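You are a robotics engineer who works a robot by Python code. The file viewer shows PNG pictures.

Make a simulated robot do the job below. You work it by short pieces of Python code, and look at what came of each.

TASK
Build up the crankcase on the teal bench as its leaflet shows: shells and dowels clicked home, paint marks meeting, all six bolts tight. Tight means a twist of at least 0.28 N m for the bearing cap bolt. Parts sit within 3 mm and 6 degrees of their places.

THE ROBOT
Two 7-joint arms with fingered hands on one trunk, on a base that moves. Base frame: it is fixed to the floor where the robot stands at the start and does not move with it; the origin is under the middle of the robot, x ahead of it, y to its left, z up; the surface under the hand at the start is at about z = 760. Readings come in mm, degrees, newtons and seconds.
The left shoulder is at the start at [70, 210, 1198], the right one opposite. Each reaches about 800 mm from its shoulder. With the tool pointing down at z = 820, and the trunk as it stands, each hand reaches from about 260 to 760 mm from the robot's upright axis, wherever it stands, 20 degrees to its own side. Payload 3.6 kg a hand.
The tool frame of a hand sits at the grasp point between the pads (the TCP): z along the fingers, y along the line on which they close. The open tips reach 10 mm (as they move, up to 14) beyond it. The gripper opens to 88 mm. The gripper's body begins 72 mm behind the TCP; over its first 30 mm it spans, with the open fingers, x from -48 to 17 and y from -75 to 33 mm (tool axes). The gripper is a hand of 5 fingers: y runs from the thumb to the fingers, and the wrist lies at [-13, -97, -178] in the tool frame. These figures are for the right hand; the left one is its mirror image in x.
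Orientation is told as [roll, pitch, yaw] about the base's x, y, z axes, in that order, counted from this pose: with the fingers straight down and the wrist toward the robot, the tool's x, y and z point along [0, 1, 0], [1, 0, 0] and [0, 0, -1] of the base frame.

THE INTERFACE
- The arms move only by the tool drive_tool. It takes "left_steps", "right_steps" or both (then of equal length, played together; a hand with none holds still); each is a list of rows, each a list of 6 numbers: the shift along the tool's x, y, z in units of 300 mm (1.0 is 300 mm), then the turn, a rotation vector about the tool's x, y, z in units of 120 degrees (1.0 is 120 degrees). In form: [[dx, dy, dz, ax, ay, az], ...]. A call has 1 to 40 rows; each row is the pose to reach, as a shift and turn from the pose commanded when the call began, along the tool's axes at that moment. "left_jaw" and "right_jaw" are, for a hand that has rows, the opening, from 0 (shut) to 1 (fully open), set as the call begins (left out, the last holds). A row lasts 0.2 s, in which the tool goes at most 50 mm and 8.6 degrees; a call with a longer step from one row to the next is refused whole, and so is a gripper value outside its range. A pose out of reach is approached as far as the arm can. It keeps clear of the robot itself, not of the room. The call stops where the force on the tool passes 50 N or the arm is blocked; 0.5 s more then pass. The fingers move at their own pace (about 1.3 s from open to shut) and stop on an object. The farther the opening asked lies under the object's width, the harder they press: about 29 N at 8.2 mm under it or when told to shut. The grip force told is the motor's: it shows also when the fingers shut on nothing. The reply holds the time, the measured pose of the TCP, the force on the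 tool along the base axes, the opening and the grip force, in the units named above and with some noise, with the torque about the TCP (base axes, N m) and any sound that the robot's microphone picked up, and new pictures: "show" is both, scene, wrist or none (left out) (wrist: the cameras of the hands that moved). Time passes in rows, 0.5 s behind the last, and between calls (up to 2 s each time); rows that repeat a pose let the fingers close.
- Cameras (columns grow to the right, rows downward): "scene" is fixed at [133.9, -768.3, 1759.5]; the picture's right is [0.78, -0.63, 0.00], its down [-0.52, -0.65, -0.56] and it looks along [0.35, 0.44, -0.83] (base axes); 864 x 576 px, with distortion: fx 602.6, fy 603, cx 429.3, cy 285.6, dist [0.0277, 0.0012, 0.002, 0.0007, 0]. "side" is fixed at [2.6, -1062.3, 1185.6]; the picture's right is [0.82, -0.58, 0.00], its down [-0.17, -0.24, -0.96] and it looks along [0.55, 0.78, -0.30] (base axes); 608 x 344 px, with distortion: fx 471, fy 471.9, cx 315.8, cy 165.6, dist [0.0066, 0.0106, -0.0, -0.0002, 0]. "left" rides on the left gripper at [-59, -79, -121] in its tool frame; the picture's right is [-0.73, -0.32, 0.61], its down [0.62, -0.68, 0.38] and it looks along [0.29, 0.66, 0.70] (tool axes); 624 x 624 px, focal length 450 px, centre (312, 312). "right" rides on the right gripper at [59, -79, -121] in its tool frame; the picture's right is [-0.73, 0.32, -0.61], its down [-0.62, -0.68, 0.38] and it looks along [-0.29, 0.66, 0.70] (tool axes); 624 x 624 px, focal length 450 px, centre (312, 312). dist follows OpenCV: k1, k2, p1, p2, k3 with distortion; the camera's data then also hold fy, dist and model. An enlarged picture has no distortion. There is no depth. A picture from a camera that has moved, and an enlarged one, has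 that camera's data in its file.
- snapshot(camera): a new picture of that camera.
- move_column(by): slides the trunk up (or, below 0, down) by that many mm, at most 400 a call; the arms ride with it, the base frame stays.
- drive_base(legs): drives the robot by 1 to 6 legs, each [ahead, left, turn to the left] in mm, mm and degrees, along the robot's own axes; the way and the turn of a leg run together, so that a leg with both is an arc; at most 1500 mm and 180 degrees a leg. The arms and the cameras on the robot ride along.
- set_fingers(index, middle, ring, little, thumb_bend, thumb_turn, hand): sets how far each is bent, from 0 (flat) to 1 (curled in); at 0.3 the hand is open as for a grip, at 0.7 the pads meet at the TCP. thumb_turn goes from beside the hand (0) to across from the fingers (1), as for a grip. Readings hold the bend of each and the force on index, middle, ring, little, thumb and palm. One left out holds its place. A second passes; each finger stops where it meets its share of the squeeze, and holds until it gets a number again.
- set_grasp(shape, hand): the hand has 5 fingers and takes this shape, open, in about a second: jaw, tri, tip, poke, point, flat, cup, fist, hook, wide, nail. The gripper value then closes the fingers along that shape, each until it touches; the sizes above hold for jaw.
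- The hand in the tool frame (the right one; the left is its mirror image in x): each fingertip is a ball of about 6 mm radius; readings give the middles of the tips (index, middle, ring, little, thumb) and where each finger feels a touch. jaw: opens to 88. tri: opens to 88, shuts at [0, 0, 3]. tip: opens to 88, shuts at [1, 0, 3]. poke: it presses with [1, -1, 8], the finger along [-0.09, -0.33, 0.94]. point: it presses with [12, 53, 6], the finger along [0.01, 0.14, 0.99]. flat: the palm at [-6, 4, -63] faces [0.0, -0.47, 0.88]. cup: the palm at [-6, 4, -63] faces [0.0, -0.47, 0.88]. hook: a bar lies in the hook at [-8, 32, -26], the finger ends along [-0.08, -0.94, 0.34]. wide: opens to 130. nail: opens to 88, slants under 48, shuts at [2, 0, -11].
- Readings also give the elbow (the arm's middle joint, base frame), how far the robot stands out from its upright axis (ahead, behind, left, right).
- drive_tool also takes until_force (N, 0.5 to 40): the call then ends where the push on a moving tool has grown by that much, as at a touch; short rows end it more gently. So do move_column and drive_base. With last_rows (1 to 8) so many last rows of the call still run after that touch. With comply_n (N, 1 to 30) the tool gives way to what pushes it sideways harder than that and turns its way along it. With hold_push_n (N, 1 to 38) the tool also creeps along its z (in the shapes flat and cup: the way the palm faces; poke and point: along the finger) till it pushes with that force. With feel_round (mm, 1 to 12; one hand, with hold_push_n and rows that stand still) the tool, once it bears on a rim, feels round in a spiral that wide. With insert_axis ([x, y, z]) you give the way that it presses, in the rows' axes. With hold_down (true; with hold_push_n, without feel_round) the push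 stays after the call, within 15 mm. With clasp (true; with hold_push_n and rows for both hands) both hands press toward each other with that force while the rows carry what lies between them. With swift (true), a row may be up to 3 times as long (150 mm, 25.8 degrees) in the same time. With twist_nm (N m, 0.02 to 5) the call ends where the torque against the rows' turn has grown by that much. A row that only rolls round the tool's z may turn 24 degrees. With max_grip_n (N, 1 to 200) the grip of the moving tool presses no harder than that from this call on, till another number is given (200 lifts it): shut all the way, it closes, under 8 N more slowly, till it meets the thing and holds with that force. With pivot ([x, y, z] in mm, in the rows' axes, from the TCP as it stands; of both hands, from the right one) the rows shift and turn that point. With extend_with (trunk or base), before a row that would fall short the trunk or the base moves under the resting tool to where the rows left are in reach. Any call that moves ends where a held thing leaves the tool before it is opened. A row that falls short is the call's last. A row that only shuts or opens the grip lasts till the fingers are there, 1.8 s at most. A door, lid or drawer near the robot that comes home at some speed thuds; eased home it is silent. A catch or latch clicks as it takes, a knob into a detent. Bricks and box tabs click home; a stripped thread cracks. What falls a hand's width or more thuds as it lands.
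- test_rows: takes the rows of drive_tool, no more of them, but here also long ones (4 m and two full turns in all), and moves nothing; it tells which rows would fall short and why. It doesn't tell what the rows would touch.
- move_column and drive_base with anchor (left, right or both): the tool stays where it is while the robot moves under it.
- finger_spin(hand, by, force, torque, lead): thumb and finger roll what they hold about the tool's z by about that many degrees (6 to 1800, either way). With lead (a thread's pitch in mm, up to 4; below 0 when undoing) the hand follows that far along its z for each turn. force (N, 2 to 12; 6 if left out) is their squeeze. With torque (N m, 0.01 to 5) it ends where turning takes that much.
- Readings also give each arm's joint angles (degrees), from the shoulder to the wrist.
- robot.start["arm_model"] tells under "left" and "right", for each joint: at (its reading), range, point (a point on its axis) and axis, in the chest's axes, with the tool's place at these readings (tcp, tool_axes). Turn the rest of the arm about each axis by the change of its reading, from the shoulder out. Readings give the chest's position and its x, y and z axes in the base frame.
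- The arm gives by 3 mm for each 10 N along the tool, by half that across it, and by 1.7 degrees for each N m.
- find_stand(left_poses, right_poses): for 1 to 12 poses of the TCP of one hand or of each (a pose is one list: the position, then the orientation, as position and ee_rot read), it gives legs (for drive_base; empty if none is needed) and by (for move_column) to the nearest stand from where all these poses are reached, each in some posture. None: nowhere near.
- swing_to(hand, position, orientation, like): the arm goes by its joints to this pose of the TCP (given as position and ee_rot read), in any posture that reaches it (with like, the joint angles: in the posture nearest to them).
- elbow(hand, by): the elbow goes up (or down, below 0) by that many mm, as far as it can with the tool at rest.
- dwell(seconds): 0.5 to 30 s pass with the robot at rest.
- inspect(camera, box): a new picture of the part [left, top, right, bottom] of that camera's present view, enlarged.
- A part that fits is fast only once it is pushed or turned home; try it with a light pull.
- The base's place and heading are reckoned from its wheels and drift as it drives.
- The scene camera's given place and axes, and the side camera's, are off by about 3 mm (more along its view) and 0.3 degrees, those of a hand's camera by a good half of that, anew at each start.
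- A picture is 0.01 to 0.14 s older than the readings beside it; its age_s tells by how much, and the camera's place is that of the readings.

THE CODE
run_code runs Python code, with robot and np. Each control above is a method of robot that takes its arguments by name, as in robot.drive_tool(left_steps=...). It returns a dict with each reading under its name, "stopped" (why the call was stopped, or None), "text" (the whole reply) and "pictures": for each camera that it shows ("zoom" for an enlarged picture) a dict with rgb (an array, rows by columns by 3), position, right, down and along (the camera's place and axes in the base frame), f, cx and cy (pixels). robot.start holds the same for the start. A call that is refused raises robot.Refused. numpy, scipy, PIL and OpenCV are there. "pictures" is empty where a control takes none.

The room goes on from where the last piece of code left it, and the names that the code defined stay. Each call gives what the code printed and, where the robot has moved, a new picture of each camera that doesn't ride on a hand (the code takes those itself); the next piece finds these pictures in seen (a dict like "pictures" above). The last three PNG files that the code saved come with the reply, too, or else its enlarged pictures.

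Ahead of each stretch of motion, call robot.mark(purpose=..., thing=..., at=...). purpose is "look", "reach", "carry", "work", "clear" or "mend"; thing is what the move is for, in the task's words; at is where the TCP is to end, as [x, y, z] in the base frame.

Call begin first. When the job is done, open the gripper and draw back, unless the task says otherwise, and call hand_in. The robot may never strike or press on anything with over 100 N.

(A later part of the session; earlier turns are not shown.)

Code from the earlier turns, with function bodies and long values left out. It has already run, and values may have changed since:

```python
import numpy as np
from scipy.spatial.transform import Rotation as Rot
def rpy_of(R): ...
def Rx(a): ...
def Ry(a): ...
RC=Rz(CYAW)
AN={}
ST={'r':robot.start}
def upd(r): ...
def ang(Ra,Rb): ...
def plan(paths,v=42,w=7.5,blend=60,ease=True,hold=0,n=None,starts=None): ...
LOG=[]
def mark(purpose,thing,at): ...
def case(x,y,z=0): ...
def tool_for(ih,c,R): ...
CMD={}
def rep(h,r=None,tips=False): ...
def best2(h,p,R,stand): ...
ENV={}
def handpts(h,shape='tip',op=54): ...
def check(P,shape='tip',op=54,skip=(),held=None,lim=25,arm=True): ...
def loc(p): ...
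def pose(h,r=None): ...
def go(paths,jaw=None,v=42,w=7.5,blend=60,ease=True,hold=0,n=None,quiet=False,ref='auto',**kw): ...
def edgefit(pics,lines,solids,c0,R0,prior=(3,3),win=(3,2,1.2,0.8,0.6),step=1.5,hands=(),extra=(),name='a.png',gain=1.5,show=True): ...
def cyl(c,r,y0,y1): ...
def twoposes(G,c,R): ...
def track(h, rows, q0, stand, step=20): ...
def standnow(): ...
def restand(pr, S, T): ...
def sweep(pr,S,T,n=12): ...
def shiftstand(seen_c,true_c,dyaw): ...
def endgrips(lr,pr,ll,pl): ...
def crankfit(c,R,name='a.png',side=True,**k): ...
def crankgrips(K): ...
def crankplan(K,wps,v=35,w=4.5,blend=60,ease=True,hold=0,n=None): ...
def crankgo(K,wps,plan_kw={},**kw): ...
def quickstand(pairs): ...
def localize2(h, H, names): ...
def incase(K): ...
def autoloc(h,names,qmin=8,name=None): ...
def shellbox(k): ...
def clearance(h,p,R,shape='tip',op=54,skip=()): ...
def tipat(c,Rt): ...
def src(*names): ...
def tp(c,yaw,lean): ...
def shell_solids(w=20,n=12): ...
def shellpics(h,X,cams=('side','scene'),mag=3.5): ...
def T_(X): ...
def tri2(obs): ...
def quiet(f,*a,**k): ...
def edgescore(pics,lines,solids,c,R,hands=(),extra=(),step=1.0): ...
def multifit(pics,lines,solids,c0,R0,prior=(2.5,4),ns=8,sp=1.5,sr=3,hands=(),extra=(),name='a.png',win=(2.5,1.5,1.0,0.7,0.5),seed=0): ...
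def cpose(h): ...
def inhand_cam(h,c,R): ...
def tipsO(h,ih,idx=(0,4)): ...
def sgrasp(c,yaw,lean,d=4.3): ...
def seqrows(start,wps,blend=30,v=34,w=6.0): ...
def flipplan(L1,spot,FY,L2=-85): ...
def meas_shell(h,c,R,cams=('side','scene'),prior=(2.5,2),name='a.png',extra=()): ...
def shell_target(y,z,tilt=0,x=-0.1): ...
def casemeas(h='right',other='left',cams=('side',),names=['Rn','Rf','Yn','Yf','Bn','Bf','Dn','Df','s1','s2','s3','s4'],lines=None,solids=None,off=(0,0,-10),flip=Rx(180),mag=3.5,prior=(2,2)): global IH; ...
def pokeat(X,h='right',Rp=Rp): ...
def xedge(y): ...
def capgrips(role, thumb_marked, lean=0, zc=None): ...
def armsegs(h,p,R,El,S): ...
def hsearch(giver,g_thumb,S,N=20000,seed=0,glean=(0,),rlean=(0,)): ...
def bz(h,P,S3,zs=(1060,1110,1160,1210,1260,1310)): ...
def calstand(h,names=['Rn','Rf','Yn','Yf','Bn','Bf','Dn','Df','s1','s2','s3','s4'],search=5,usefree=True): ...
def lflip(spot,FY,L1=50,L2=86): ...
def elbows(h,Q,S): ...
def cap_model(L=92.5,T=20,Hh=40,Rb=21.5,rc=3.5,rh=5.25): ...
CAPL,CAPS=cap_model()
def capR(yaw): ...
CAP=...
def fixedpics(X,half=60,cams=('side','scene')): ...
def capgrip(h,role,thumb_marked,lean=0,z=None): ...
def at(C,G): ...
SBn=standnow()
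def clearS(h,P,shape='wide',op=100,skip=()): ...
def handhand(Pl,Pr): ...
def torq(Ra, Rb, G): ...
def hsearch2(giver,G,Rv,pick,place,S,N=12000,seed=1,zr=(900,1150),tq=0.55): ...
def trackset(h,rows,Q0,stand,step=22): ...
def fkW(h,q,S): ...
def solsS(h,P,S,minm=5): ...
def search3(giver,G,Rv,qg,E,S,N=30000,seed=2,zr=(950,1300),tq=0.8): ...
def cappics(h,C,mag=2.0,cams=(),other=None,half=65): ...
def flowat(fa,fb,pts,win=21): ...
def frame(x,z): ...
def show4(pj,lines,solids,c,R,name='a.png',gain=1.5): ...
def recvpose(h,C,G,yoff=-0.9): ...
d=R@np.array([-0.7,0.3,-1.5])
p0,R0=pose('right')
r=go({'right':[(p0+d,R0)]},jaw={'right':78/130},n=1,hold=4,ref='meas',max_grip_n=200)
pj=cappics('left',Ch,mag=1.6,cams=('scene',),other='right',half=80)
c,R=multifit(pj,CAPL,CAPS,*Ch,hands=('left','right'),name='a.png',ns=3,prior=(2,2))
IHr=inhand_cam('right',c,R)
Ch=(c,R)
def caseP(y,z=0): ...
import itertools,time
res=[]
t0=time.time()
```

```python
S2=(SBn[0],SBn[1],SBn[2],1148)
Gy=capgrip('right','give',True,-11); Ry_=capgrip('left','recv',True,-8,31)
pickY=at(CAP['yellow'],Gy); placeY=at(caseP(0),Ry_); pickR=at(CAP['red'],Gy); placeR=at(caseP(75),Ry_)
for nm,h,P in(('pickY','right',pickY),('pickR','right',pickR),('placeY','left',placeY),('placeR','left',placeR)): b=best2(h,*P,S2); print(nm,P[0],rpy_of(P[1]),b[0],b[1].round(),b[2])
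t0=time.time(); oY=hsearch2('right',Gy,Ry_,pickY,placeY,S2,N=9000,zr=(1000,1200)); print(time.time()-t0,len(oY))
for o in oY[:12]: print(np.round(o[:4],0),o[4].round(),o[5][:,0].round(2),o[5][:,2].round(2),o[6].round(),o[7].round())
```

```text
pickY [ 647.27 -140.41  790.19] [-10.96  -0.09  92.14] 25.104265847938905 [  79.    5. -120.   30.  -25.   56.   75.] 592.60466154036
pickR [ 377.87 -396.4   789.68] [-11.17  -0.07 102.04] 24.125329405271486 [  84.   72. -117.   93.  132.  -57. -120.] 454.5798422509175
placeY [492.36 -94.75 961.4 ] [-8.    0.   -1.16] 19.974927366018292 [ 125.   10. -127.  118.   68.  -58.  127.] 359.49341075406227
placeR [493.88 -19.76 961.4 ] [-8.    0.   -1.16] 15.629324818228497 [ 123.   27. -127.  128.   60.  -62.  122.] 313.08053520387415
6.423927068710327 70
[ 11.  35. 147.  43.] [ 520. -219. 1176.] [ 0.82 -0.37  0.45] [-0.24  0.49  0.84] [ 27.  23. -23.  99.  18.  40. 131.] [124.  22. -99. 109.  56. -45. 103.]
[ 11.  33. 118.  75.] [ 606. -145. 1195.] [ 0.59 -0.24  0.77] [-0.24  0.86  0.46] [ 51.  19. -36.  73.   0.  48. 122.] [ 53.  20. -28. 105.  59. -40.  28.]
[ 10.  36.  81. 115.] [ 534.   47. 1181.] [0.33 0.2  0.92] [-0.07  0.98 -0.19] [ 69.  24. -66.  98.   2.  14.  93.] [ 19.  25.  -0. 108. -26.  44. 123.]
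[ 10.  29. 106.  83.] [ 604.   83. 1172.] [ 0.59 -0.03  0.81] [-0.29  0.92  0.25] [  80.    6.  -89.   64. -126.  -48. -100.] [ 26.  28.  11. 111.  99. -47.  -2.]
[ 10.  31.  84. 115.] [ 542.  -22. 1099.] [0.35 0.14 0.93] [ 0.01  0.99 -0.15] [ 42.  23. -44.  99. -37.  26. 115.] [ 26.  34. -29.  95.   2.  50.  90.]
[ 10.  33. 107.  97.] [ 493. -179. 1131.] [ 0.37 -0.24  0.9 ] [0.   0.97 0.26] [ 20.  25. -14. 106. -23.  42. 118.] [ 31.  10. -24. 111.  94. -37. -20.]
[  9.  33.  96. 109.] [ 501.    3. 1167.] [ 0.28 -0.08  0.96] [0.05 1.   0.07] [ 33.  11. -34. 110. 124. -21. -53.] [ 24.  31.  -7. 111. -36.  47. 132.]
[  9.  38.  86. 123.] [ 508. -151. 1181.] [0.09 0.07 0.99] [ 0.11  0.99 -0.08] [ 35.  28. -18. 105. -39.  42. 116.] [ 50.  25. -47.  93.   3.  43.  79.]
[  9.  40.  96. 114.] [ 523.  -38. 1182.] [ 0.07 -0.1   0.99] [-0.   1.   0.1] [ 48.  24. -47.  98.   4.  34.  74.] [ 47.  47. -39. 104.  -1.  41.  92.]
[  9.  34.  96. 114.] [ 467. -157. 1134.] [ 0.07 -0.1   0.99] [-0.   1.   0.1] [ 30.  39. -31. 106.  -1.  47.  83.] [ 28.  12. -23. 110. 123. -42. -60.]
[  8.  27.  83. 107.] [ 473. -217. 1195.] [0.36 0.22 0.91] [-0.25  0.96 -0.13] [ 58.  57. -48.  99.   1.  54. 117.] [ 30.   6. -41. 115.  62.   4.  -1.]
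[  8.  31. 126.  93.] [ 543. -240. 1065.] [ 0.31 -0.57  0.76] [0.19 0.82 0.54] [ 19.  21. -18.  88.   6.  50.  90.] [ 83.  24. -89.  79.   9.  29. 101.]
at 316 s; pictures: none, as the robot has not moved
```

```python
print([ (j['range']) for j in robot.start['arm_model']['right']['joints']] if 'joints' in robot.start['arm_model']['right'] else robot.start['arm_model']['right'])
up=lambda P,z,d=(0,0): (P[0]+np.array([d[0],d[1],z]),P[1])
S1=(SBn[0],SBn[1],SBn[2],1198)
placeB=tool_for(IHr,case(0,-75,0),RC); hovB=up(placeB,45,(0,-3)); hiB=up(placeB,75,(0,-13))
rowsB=seqrows(pose('right'),[hiB,hovB,placeB],blend=20)
for S in(S1,S2):
    v,Q=track('right',rowsB,ST['r']['right_joint angles'],S); print(S[3],v,None if Q is None else Q[-1].round())
qB=Q[-1]
hovY=up(pickY,60); hiY=up(pickY,200,(-20,-20))
rows=seqrows(placeB,[up(placeB,60),hiY,hovY,pickY],blend=40); v,Q=track('right',rows,qB,S2); print('to yellow',v); print(Q[::3].round(),Q[-1].round()); check({'right':rows},'wide',114,skip=('yelcap',),arm=False,lim=40)
qY=Q[-1]
```

```text
{'at': [-62.4, 69.57, 89.93, 127.76, 87.15, -80.92, 17.52], 'range': [[-66.0, 170.0], [-23.0, 147.0], [-147.0, 147.0], [2.0, 144.0], [-164.0, 164.0], [-81.0, 81.0], [-172.0, 172.0]], 'point': [[67.7, -140.5, 0.5], [67.7, -208.5, 0.6], [39.3, -294.7, -14.2], [-2.9, -506.2, -36.1], [83.6, -506.1, 9.2], [251.0, -447.0, 96.9], [284.2, -447.0, 53.0]], 'axis': [[0.0, -1.0, 0.0015], [-0.465, 0.0013, 0.8853], [-0.3091, -0.9373, -0.1609], [-0.4641, 0.0009, 0.8858], [0.8455, 0.2985, 0.4426], [0.2407, -0.9532, 0.1832], [0.6041, -0.0006, -0.7969]], 'slides': [False, False, False, False, False, False, False], 'tcp': [348.4, -434.6, -80.7], 'tool_axes': [[-0.0008, 1.0, -0.0014], [1.0, 0.0008, 0.0028], [0.0028, -0.0013, -1.0]]}
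1198 18.70855171926822 [ 103.   42. -118.  124.   48.  -57.   92.]
1148 17.571727032645253 [ 118.   40. -124.  125.   59.  -52.   92.]
to yellow 16.961580245268106
[[ 112.   43. -114.  125.   61.  -59.   86.]
 [ 103.   47.  -98.  119.   69.  -61.   60.]
 [  94.   46.  -88.  111.   76.  -57.   31.]
 [  93.   43.  -90.  101.   90.  -52.    1.]
 [  86.   37.  -80.   88.   99.  -59.  -29.]
 [  94.   29.  -95.   72.  122.  -59.  -61.]
 [  89.   20.  -99.   55.  129.  -61.  -82.]
 [  76.   11.  -92.   39.  123.  -61.  -92.]] [ 72.   7. -88.  30. 120. -62. -97.]
right hand clearance {'flange': (19.2, 21, (-13, -48, -113)), 'crankin': (10.0, 0, (5, 63, 3)), 'sh': (38.1, 0, (-9, 63, 3)), 'nose': (35.7, 21, (62, -87, -129)), 'body': (23.8, 23, (62, -87, -129)), 'bench': (20.8, 23, (5, 63, 3)), 'leaflet': (31.4, 23, (-23, 63, 3))} 
   arm (min,max over elbow, row) {} 
   margins []
at 316 s; pictures: none, as the robot has not moved
```

```python
qL=np.array(ST['r']['left_joint angles']); PLnow=pose('left')
def evalH(C,pick,place,qg,ql,Lstart,S,G=Gy,Rv=Ry_,upg=(150,(-10,-10)),vb=False):
    Pg,Pr=at(C,G),at(C,Rv); pre=(Pr[0]+C[1][:,2]*45,Pr[1])
    rg_=seqrows(pick,[up(pick,60),up(pick,*upg),Pg],blend=40); vg,Qg=track('right',rg_,qg,S)
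    if Qg is None or vg<5: return None
    rl=seqrows(Lstart,[pre])+seqrows(pre,[Pr]); k=len(rl); rl+=seqrows(Pr,[up(place,70),up(place,40),place],blend=20); vl,Ql=track('left',rl,ql,S)
    if Ql is None: return None
    if vb:
        print(Qg[::3].round(),Qg[-1].round()); print(Ql[::3].round(),Ql[-1].round()); check({'right':rg_,'left':rl},'wide',100,skip=('yelcap','redcap','bench'),arm=False,lim=60)
    return vg,vl,len(rg_),k,len(rl)-k,Qg[-1],Ql[k-1]
Lback=(PLnow[0]-Ch[1][:,2]*60-np.array([0,0,50.]),PLnow[1])
t0=time.time(); E=[]
for o in oY:
    e=evalH((o[4],o[5]),pickY,placeY,qY,qL,Lback,S2)
    if e: E.append((min(e[0],e[1],16)-0.15*(e[2]+e[3]+e[4]),e,o))
E.sort(key=lambda t:-t[0]); print(time.time()-t0,len(E))
for s,e,o in E[:10]: print(round(s,1),np.round(e[:5]),o[4].round(),o[5][:,0].round(2),o[5][:,2].round(2),e[5].round(),e[6].round())
```

```text
7.706267356872559 36
7.2 [17. 20. 25. 12. 22.] [ 540. -269. 1177.] [ 0.12 -0.41  0.91] [0.25 0.89 0.37] [ 27.  11.   5.  96. 143. -47. -62.] [ 89.  14. -87.  65.  18.  45.  93.]
6.8 [18. 17. 26. 14. 21.] [ 644. -113. 1192.] [ 0.43 -0.41  0.8 ] [0.25 0.91 0.32] [ 41.   3. -17.  85. 134. -24. -54.] [ 87.  29. -79.  57.   8.  54. 120.]
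4.8 [20. 13. 24. 12. 22.] [ 456. -206. 1182.] [ 0.34 -0.25  0.91] [0.22 0.96 0.18] [ 14.  24.   0. 124. 125. -30. -33.] [ 69.  32. -70. 105.  31.  20.  77.]
4.7 [22. 13. 21. 11. 25.] [ 511. -166. 1137.] [ 0.12 -0.    0.99] [ 0.28  0.96 -0.03] [ 24.  26. -13. 110. 137. -37. -69.] [ 52.  20. -49.  79.  -3.  57.  88.]
3.7 [12. 20. 24. 11. 23.] [ 538. -271. 1122.] [ 0.13 -0.3   0.94] [0.16 0.95 0.28] [ 26.  14.   3.  86. 147. -61. -68.] [ 70.  14. -70.  71.   1.  39.  88.]
2.0 [11. 16. 24. 11. 24.] [ 611. -128. 1191.] [-0.15 -0.29  0.95] [0.04 0.95 0.3 ] [ 49.  -1.  -9.  63. 149. -68. -92.] [ 79.  27. -65.  63.  -4.  61.  90.]
1.7 [21. 10. 21. 11. 25.] [ 508. -151. 1181.] [0.09 0.07 0.99] [ 0.11  0.99 -0.08] [ 35.  28. -18. 105. 141. -42. -64.] [ 52.  27. -51.  93.   9.  43.  75.]
1.3 [20. 10. 20. 14. 23.] [ 622.   62. 1152.] [0.33 0.2  0.92] [-0.07  0.98 -0.19] [ 61.   4. -48.  69. 142. -35. -65.] [ 35.  35. -19.  81.  -2.  56. 103.]
1.2 [11. 14. 24. 12. 26.] [ 408. -279. 1188.] [-0.16 -0.15  0.98] [0.36 0.91 0.2 ] [  9.  25.  13. 120. 153. -46. -77.] [ 75.  13. -71.  84.   5.  44.  80.]
1.1 [10. 12. 22.  9. 26.] [ 512. -182. 1139.] [-0.27 -0.06  0.96] [0.04 1.   0.08] [ 34.  17. -12.  86. 152. -71. -91.] [ 61.  26. -60.  85.  -0.  50.  65.]
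at 316 s; pictures: none, as the robot has not moved
```

```python
HY=(E[0][2][4],E[0][2][5])
p0,R0=pose('left'); zc_=Ch[1][:,2]
L1=(p0-zc_*30,R0); L2=(p0-zc_*150+np.array([15,0,0.]),R0)
Pp,rows=plan({'left':[L1,L2],'right':[hiB,hovB]},v=34,w=6.5,blend=20); r=robot.test_rows(**rows); print(len(Pp['left']),[l for l in r['text'].split('\n') if 'fingertips at' not in l])
mark('clear','blue bearing cap',L1[0])
r=go({'left':[(p0,R0)]},jaw={'left':114/130},n=1,hold=1,ref='cmd') if False else None
rowsL=[[0]*6]*3+[list(np.r_[R0.T@(-zc_*d)/300,0,0,0]) for d in(6,18,30)]
r=upd(robot.drive_tool(left_steps=rowsL,left_jaw=114/130)); LOG.append(r['text']); CMD.clear(); rep('left'); rep('right',tips=True); print(r['right_touch'])
pj=cappics('right',Ch,mag=1.6,cams=('scene',),other='left',half=80)
c,R=multifit(pj,CAPL,CAPS,*Ch,hands=('left','right'),name='a.png',ns=3,prior=(2,2))
IH=IHr=inhand_cam('right',c,R); print(IH[0],Rot.from_matrix(IH[1]).as_euler('xyz',degrees=True)); print(tipsO('right',IH,(0,1,2,3,4)))
```

```text
21 ['every row is in reach']
t=319.9 left p=[ 475.17  -87.43 1173.94] rpy=[  34.01  -74.8  -127.42] F=[-0.1  0.   0.8] T=[ 0.01 -0.03  0.02] w=114.6 g=0.1 ff=[0.0, 0.1, 0.0, 0.1, 0.1, 0.0] q=[38.6, 35.0, -37.1, 111.4, -29.7, 36.1, 92.9] cz=1198.0
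t=319.9 right p=[ 485.29 -139.29 1162.65] rpy=[143.6   75.03  52.9 ] F=[-1.6  0.3  0. ] T=[-0.09 -0.06 -0.03] w=81.7 g=13.2 ff=[3.9, 12.7, 3.4, 0.0, 9.8, 0.1] q=[92.8, 57.6, -89.7, 106.7, 147.8, -51.1, 105.0] cz=1198.0
  tips [[5.3, 32.1, 5.9], [-9.2, 53.3, 3.3], [-24.2, 43.2, -1.5], [-35.7, 41.2, -12.8], [-1.0, -47.5, 2.3]] bend [0.42, 0.27, 0.37, 0.39, 0.37, 0.98]
[[1.5, 36.4, 9.6], [-9.0, 51.6, 3.1], [-20.6, 45.0, 5.0], None, [-0.8, -41.0, -4.3]]
scores [np.float64(0.32), np.float64(0.29), np.float64(0.28)]
   0.318 [ 482.88 -109.18 1168.74] [136.56  72.76  51.32]
   0.293 [ 481.93 -108.24 1166.4 ] [136.93  74.36  52.94]
   0.277 [ 482.67 -106.69 1166.55] [118.72  76.92  35.34]
edgefit [ 482.9  -109.21 1168.74] [136.78  72.77  51.52] d [ 0.02 -0.03  0.    0.03  0.06 -0.  ] n [124, 36, 51] med 0.09
[-2.03 -0.41 31.  ] [174.54  -1.56  88.27]
[[ 32.02   3.84  26.47]
 [ 52.69 -11.53  28.18]
 [ 42.01 -26.58  31.27]
 [ 39.36 -39.03  41.37]
 [-47.81  -0.17  27.52]]
at 320 s; pictures: scene, side, a.png
```

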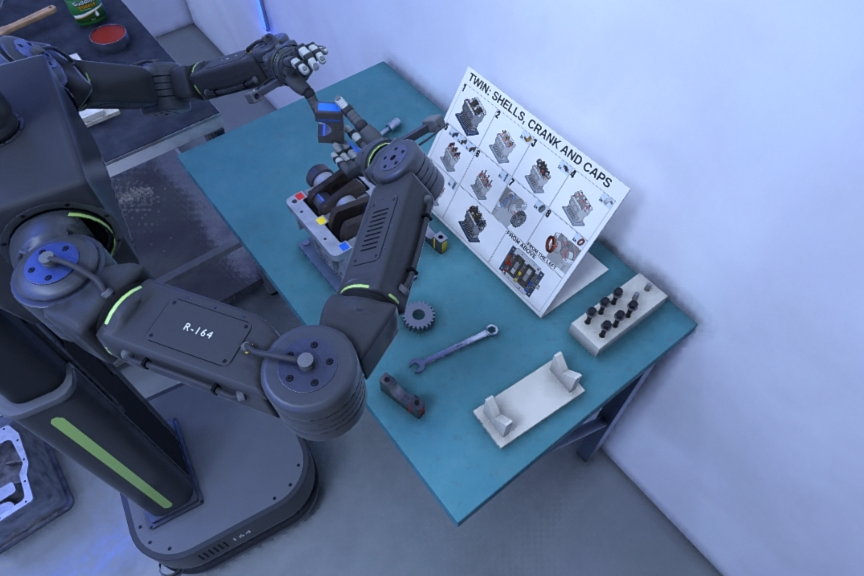

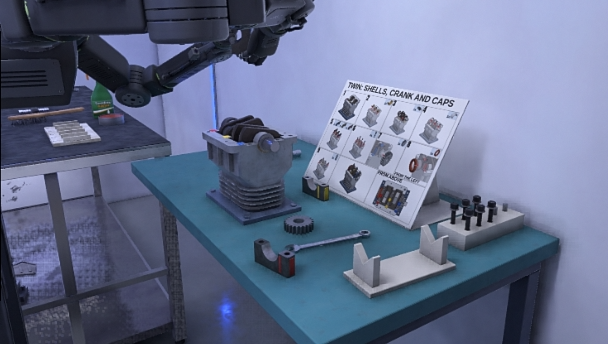

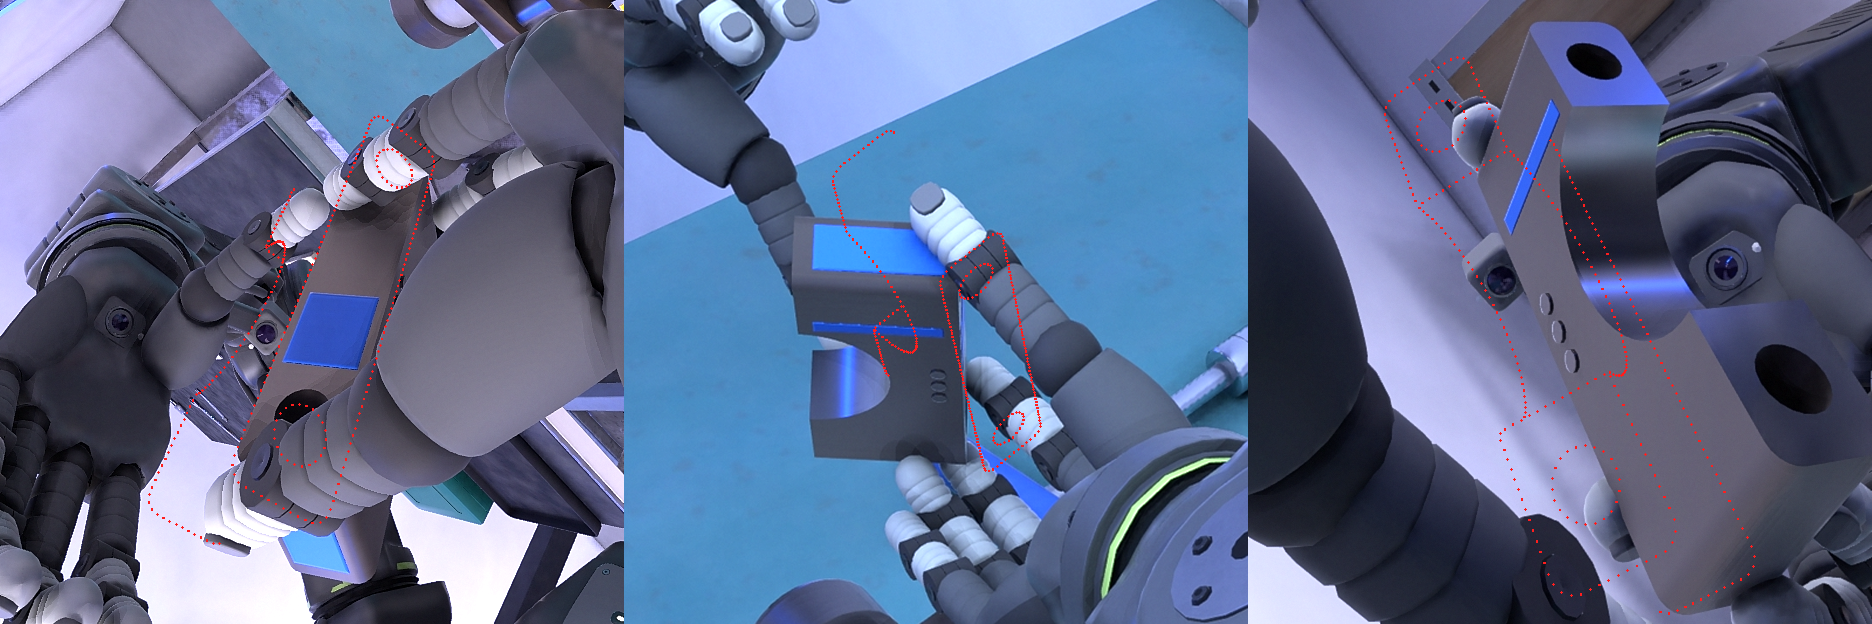

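```python
c0,R0=Ch; best=[]
for a in(-75,-60,-45,-30,30,45,60,75):
  for b in(-8,0,8):
    piv=c0+R0@[0,-3,33]; Q=R0@Rx(a)@Ry(b)@R0.T; c1=piv+Q@(c0-piv); R1=Q@R0
    c2,R2=quiet(edgefit,pj,CAPL,CAPS,c1,R1,prior=(8,10),win=(8,5,3,2,1,0.6),hands=('left','right'),show=False)
    best.append((edgescore(pj,CAPL,CAPS,c2,R2,('left','right'),()),a,b,c2,R2))
best.sort(key=lambda t:-t[0]); print([(round(t[0],2),t[1],t[2]) for t in best[:8]])
c,R=multifit(pj,CAPL,CAPS,*best[0][3:],hands=('left','right'),name='a.png',ns=6,prior=(4,6),sp=2,sr=4)
print(np.degrees(Rot.from_matrix(R0.T@R).as_rotvec()),R.round(2))
IHx=inhand_cam('right',c,R); print(tipsO('right',IHx,(0,1,2,3,4))); print('touch',[(np.array(t)-IHx[0])@IHx[1] for t in ST['r']['right_touch'] if t is not None])
print('left tips',tipsO('left',inhand_cam('left',c,R),(0,1,2,3,4)))
```

```text
[(np.float64(0.85), -45, 0), (np.float64(0.85), -60, 8), (np.float64(0.59), -45, 8), (np.float64(0.44), -60, 0), (np.float64(0.38), -75, 0), (np.float64(0.38), -45, -8), (np.float64(0.37), -30, 8), (np.float64(0.37), -30, -8)]
scores [np.float64(0.85), np.float64(0.85), np.float64(0.85), np.float64(0.85), np.float64(0.43), np.float64(0.32)]
   0.848 [ 452.2  -114.4  1160.99] [106.51  69.03  69.2 ]
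   0.848 [ 452.2  -114.4  1160.99] [106.51  69.03  69.2 ]
   0.848 [ 452.2  -114.39 1160.99] [106.51  69.03  69.2 ]
edgefit [ 452.2  -114.4  1160.99] [106.49  69.04  69.18] d [ 0.   -0.    0.   -0.01 -0.   -0.  ] n [93, 184, 279] med 0.08
[-45.75   8.03   2.18] [[ 0.13  0.58  0.8 ]
 [ 0.33  0.74 -0.59]
 [-0.93  0.34 -0.1 ]]
[[ 27.11   6.15  44.94]
 [ 48.15  -6.62  37.14]
 [ 37.89 -18.63  27.1 ]
 [ 34.71 -34.35  24.57]
 [-52.08   6.58  34.08]]
touch [array([31.95,  6.37, 40.14]), array([46.43, -6.5 , 37.25]), array([ 40.44, -11.47,  26.24]), array([-46.52,   0.92,  38.86])]
left tips [[-60.51  45.53 -14.56]
 [-61.8   53.03  -1.67]
 [-61.78  64.32   8.51]
 [-54.99  84.17  10.97]
 [ 64.74  37.77   4.1 ]]
at 320 s; pictures: a.png
```

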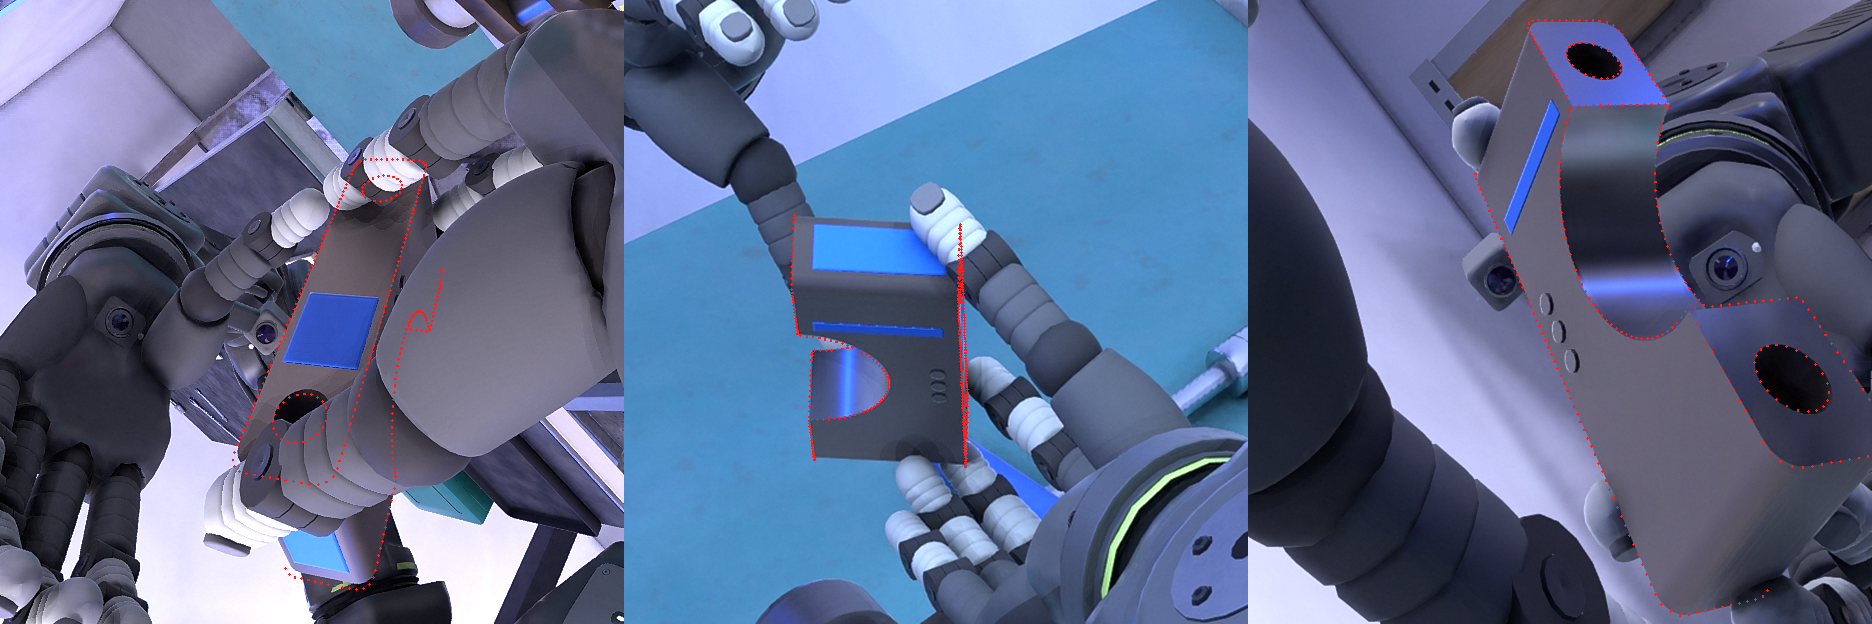

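```python
Cx=(c,R); S1=(SBn[0],SBn[1],SBn[2],1198)
pj=cappics('right',Cx,mag=1.6,cams=('scene',),other='left',half=80)
c,R=multifit(pj,CAPL,CAPS,*Cx,hands=('left','right'),name='a.png',ns=3,prior=(2,2),sp=0.7,sr=1); print(c-Cx[0],ang(R,Cx[1])); Cx=(c,R)
cl,Rl=quiet(edgefit,[pj[2]],CAPL,CAPS,c,R,prior=(3,3),win=(1.5,1,0.7,0.5),hands=('left',),show=False); print('left cam only',(cl-c)@R,np.degrees(Rot.from_matrix(R.T@Rl).as_rotvec()))
qL=np.array(ST['r']['left_joint angles'])
for ln in(-8,-12,-16,-20,-25,-30):
    G=capgrip('left','give',False,ln,9); P=at(Cx,G); pre=(P[0]-R[:,2]*28,P[1]); rows=seqrows(pose('left'),[pre,P],blend=10); v,Q=track('left',rows,qL,S1)
    print(ln,P[0],ang(P[1],pose('left')[1]),v,None if Q is None else Q[-1].round(),handhand(P,pose('right')),'wrist',P[0]+P[1]@AN['left']['wt'])
    Pp,rw=plan({'left':[pre,P]},blend=10); r=robot.test_rows(**rw); print('    ',[l for l in r['text'].split('\n') if 'fingertips at' not in l])
```

```text
scores [np.float64(0.85), np.float64(0.85), np.float64(0.85)]
   0.846 [ 452.21 -114.4  1160.98] [106.47  69.05  69.17]
   0.846 [ 452.21 -114.4  1160.98] [106.48  69.05  69.17]
   0.846 [ 452.21 -114.4  1160.98] [106.48  69.05  69.17]
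edgefit [ 452.21 -114.4  1160.98] [106.48  69.05  69.17] d [-0.  0.  0.  0.  0. -0.] n [94, 187, 281] med 0.09
[ 0.01  0.   -0.01] 0.01563495500386984
left cam only [ 0.36  0.25 -0.34] [0.11 0.15 0.02]
-8 [ 456.97 -119.29 1159.87] 47.89939641849409 3.5398613089137756 [ 33.  32. -55. 136. -42. -29.  58.] 65.46160218655211 wrist [ 351.23   43.2  1099.8 ]
     ['every row is in reach']
-12 [ 456.99 -119.13 1159.94] 43.95869917834499 4.138084674703961 [   3.   -8.  -20.  135. -128.   38.  122.] 66.1793868258418 wrist [ 360.73   50.47 1103.69]
     ['every row is in reach']
-16 [ 457.03 -118.98 1160.  ] 40.029135293316656 4.9451854915873446 [ 37.  37. -55. 135. -37. -22.  65.] 66.79367506487439 wrist [ 370.77   57.06 1107.42]
     ['every row is in reach']
-20 [ 457.08 -118.82 1160.06] 36.11434625695145 6.122187336347324 [ 41.  40. -58. 134. -39. -20.  74.] 67.31110726192854 wrist [ 381.3    62.95 1110.96]
     ['every row is in reach']
-25 [ 457.16 -118.63 1160.14] 31.25010643110819 7.955210538829446 [   8.  -10.  -12.  132. -115.   53.  122.] 67.44188849927784 wrist [ 395.08   69.28 1115.1 ]
     ['every row is in reach']
-30 [ 457.26 -118.45 1160.21] 26.43511857575229 10.216827745178062 [  11.  -10.  -10.  130. -111.   57.  124.] 67.0410625417204 wrist [ 409.44   74.42 1118.89]
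     ['every row is in reach']
at 320 s; pictures: scene, side, a.png
```

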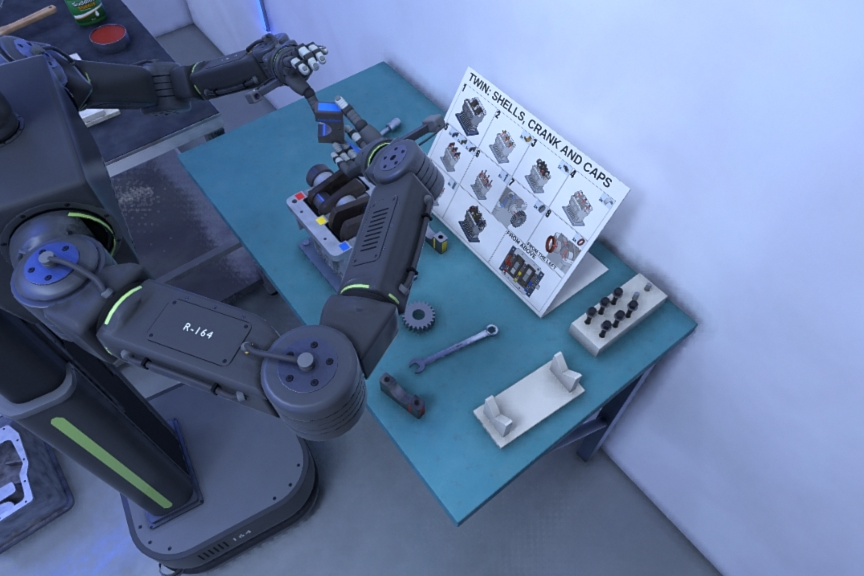

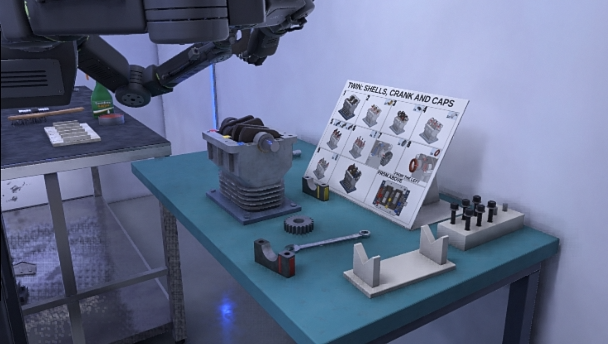

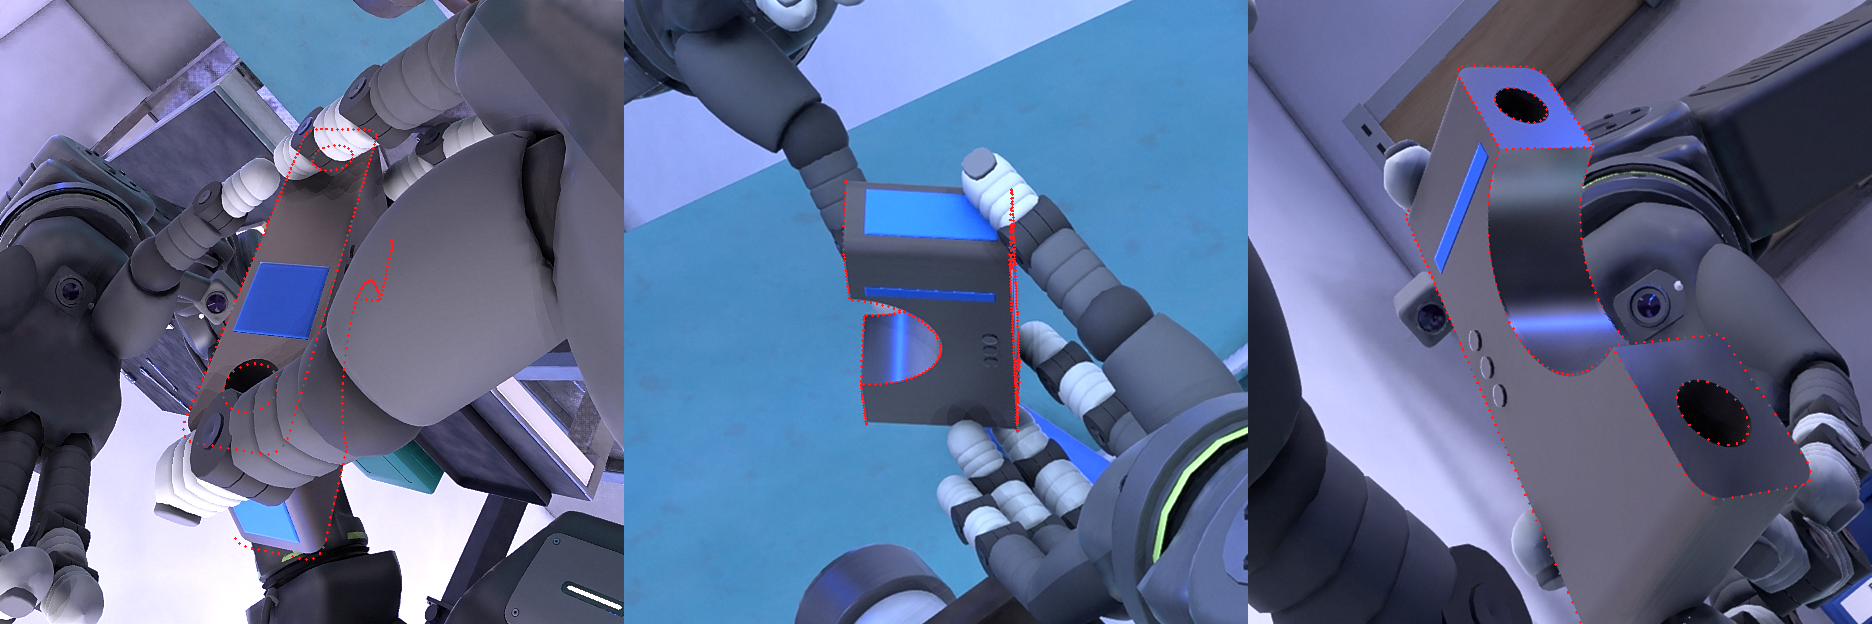

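```python
Gm=capgrip('left','give',False,-16,9); T=recvpose('left',Cx,Gm,yoff=-0.9); pre=(T[0]-Cx[1][:,2]*24,T[1])
Pp,rw=plan({'left':[pre,T]},blend=12,v=24,w=6.5)
tp_=np.array(ST['r']['left_fingertips'])
Hh=handpts('left','wide',114)
def capsdf(X,C): 
    q=np.abs((X-C[0])@C[1]-[0,0,20.2])-[46.3,10.5,20.2]; return np.linalg.norm(np.maximum(q,0),axis=-1)+np.minimum(q.max(-1),0)
Hh[Hh[:,2]>-20,2]-=8
print([round(float((capsdf(p+Hh[:,:3]@Rr.T,Cx)-Hh[:,3]).min()),1) for p,Rr in Pp['left']])
r=robot.test_rows(**rw); tx=[l for l in r['text'].split('\n') if 'fingertips at' not in l]; print(tx)
ok=tx==['every row is in reach'] and min(float((capsdf(p+Hh[:,:3]@Rr.T,Cx)-Hh[:,3]).min()) for p,Rr in Pp['left'])>2.5
if ok:
    mark('mend','blue bearing cap',T[0])
    r=go({'left':[pre,T]},blend=12,v=24,w=6.5,ref='meas'); rep('right',tips=True)
    pj=cappics('right',Cx,mag=1.6,cams=('scene',),other='left',half=80)
    c,R=multifit(pj,CAPL,CAPS,*Cx,hands=('left','right'),name='a.png',ns=3,prior=(2,2),sp=0.7,sr=1); print((c-Cx[0])@R,ang(R,Cx[1]))
    cl,Rl=quiet(edgefit,[pj[2]],CAPL,CAPS,c,R,prior=(2,1),win=(2,1.5,1,0.7,0.5),hands=('left',),show=False); print('left cam only',(cl-c)@R,np.degrees(Rot.from_matrix(R.T@Rl).as_rotvec()))
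    print(tipsO('left',inhand_cam('left',c,R),(0,1,2,3,4)))
```

```text
[21.7, 18.3, 14.6, 12.6, 12.9, 15.0, 14.9, 8.7, 7.2]
['every row is in reach']
t=322.4 left p=[ 456.7  -119.96 1161.31] rpy=[  57.33  -69.32 -110.91] F=[0.6 0.4 0.2] T=[ 0.02 -0.05  0.02] w=114.6 g=0.1 ff=[0.0, 0.1, 0.0, 0.0, 0.0, 0.0] q=[44.2, 40.1, -62.7, 135.7, -44.7, -27.1, 76.4] cz=1197.6
   err [0.   0.76 0.2 ] 0.4 meas-cmd [-0.01  1.03  0.28] 0.54 rows 9
t=322.4 right p=[ 485.1  -139.2  1162.72] rpy=[143.5   74.99  52.8 ] F=[0.5 0.3 0.5] T=[-0.05 -0.03 -0.01] w=79.6 g=5.8 ff=[3.0, 9.3, 3.6, 0.1, 4.0, 0.0] q=[92.8, 57.6, -89.7, 106.7, 147.8, -51.1, 105.0] cz=1197.6
  tips [[5.7, 39.7, 4.7], [-8.5, 52.4, 1.6], [-24.8, 38.4, -0.7], [-34.9, 38.1, -12.6], [0.7, -48.3, 2.3]] bend [0.38, 0.28, 0.41, 0.43, 0.35, 0.98]
scores [np.float64(0.59), np.float64(0.46), np.float64(0.46)]
   0.587 [ 454.63 -112.21 1161.3 ] [109.13  69.96  66.9 ]
   0.457 [ 452.36 -113.92 1160.16] [105.05  70.02  67.02]
   0.457 [ 452.42 -113.92 1160.23] [105.18  70.02  67.07]
edgefit [ 454.71 -112.08 1161.3 ] [109.46  69.97  67.03] d [ 0.08  0.13 -0.01  0.04  0.11 -0.17] n [108, 104, 118] med 0.11
[0.77 3.32 0.31] 5.122272655998983
left cam only [-1.5   2.17  2.46] [ 2.78  0.23 -0.04]
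[[-64.79  -9.44   1.3 ]
 [-65.37   4.91   5.53]
 [-65.34  20.11   5.03]
 [-60.3   36.07  -7.85]
 [ 61.91  -2.85   1.33]]
at 322 s; pictures: scene, side, a.png
```

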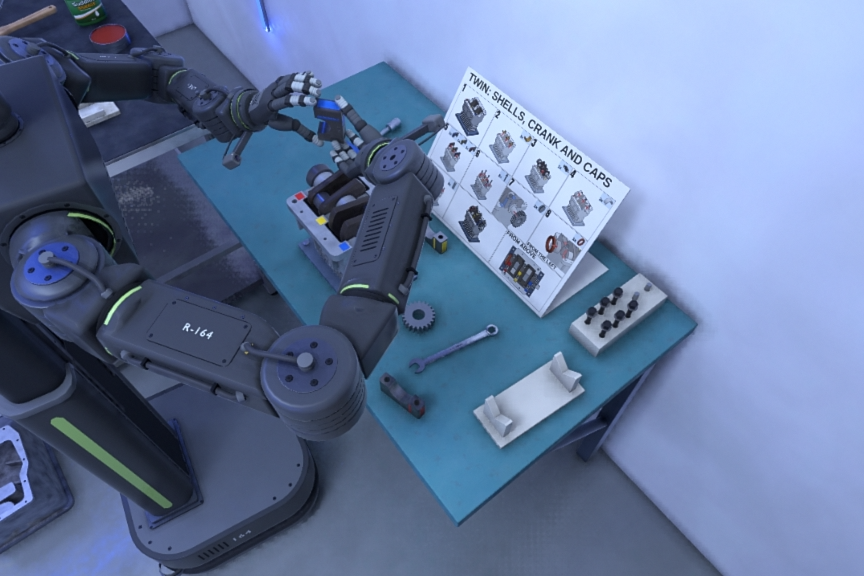

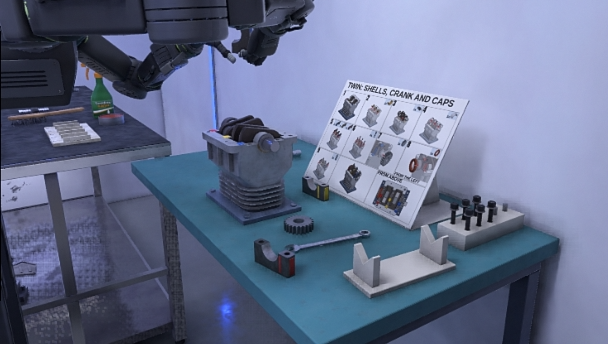

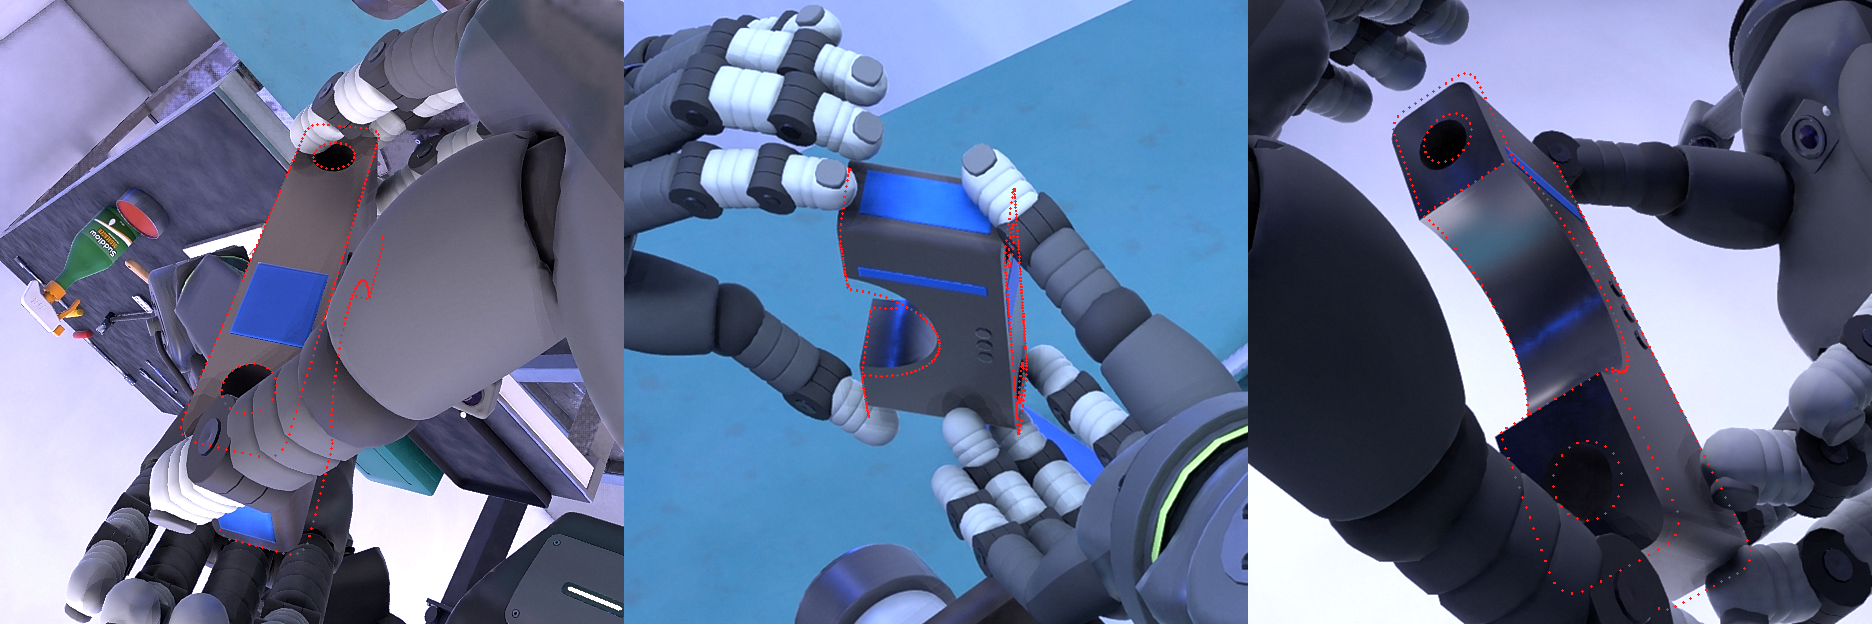

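```python
def widefit(pj,C,hands=('left','right'),A=(-8,0,8,16),B=(-4,0,4),piv=(0,-3,33)):
    c0,R0=C; best=[]
    for a in A:
      for b in B:
        pv=c0+R0@np.array(piv,float); Q=R0@Rx(a)@Ry(b)@R0.T
        c2,R2=quiet(edgefit,pj,CAPL,CAPS,pv+Q@(c0-pv),Q@R0,prior=(6,8),win=(5,3,2,1,0.6),hands=hands,show=False)
        best.append((edgescore(pj,CAPL,CAPS,c2,R2,hands,()),a,b,c2,R2))
    best.sort(key=lambda t:-t[0]); print([(round(float(t[0]),2),t[1],t[2]) for t in best[:6]])
    return multifit(pj,CAPL,CAPS,*best[0][3:],hands=hands,name='a.png',ns=4,prior=(3,4),sp=1,sr=2)
c,R=widefit(pj,Cx); print((c-Cx[0])@R,np.degrees(Rot.from_matrix(Cx[1].T@R).as_rotvec()))
cl,Rl=quiet(edgefit,[pj[2]],CAPL,CAPS,c,R,prior=(2,1),win=(2,1.5,1,0.7,0.5),hands=('left',),show=False); print('left cam only',(cl-c)@R,np.degrees(Rot.from_matrix(R.T@Rl).as_rotvec()))
print(tipsO('left',inhand_cam('left',c,R),(0,1,2,3,4))); ih=inhand_cam('right',c,R); print(tipsO('right',ih,(0,1,2,3,4))); print('touch',[((np.array(t)-ih[0])@ih[1]).round(1) for t in ST['r']['right_touch'] if t is not None])
print(LOG[-1])
```

```text
[(0.78, 16, -4), (0.78, 16, 0), (0.78, 16, 4), (0.78, 8, -4), (0.78, 8, 0), (0.78, 8, 4)]
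scores [np.float64(0.77), np.float64(0.77), np.float64(0.77), np.float64(0.77)]
   0.774 [ 455.37 -110.71 1161.61] [111.39  69.74  66.79]
   0.774 [ 455.37 -110.71 1161.61] [111.37  69.74  66.77]
   0.773 [ 455.37 -110.71 1161.61] [111.38  69.74  66.77]
edgefit [ 455.36 -110.72 1161.61] [111.36  69.72  66.78] d [-0.01 -0.01 -0.    0.02 -0.02  0.02] n [109, 146, 192] med 0.17
[ 1.01  4.77 -0.31] [ 7.12 -1.01 -0.36]
left cam only [-1.72  0.81  2.86] [ 0.64  0.23 -0.31]
[[-65.06 -10.53   2.14]
 [-65.58   3.96   5.83]
 [-65.48  19.13   4.76]
 [-60.37  34.58  -8.71]
 [ 61.66  -4.52   1.95]]
[[ 34.17   5.89  45.29]
 [ 46.66  -7.18  38.52]
 [ 32.77 -19.26  27.21]
 [ 31.26 -34.76  28.27]
 [-53.42   6.9   35.17]]
touch [array([39. ,  6. , 39.1]), array([43.9, -7.8, 38.2]), array([ 36.4, -11.4,  26.2]), array([-48.2,   1.3,  39.4])]
clock: 322.4
left_position: [457.4, -110.6, 1161.8]
left_ee_rot: [57.5, -69.4, -110.6]
left_force: [0.6, 0.4, 0.2]
left_torque: [0.02, -0.05, 0.02]
left_gripper_width: 114.6
left_finger_force: 0.1
left_shape: wide
left_bend: [0.2, 0.21, 0.19, 0.13, 0.0, 1.0]
left_finger forces: [0.0, 0.1, 0.0, 0.0, 0.0, 0.0]
left_fingertips: [[-6.4, 62.7, -6.2], [8.5, 63.3, -4.9], [23.3, 63.2, -8.4], [36.4, 57.9, -24.1], [0.0, -64.0, -5.4]]
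left_joint angles: [44.2, 40.1, -62.7, 135.7, -44.7, -27.1, 76.4]
left_elbow: [349.6, 344.9, 1027.5]
right_position: [486.9, -130.5, 1163.2]
right_ee_rot: [143.2, 74.9, 53.0]
right_force: [0.5, 0.3, 0.5]
right_torque: [-0.05, -0.03, -0.01]
right_gripper_width: 79.6
right_finger_force: 5.8
right_shape: wide
right_bend: [0.38, 0.28, 0.41, 0.43, 0.35, 0.98]
right_finger forces: [3.0, 9.3, 3.6, 0.1, 4.0, 0.0]
right_fingertips: [[5.7, 39.7, 4.7], [-8.5, 52.4, 1.6], [-24.8, 38.4, -0.7], [-34.9, 38.1, -12.6], [0.7, -48.3, 2.3]]
right_touch: [[1.3, 43.9, 9.6], [-9.1, 49.7, 1.1], [-20.0, 41.4, 6.0], -, [-0.3, -42.3, -4.0]]
right_joint angles: [92.8, 57.6, -89.7, 106.7, 147.8, -51.1, 105.0]
right_elbow: [216.3, -485.2, 1207.8]
left joints allow a turn about the tool's z of: [160.0, -90.0]
trunk travel left (down, up): [-734.0, 206.0]
robot x, y, heading: [35.7, 2.6, -9.5]
stands out: [558.0, 267.0, 460.0, 520.0]
chest position: [39.0, 1.9, 1197.6]
chest axes: [[0.9865, -0.1635, -0.0028], [0.1635, 0.9865, 0.0004], [0.0027, -0.0009, 1.0]]
at 322 s; pictures: a.png
```

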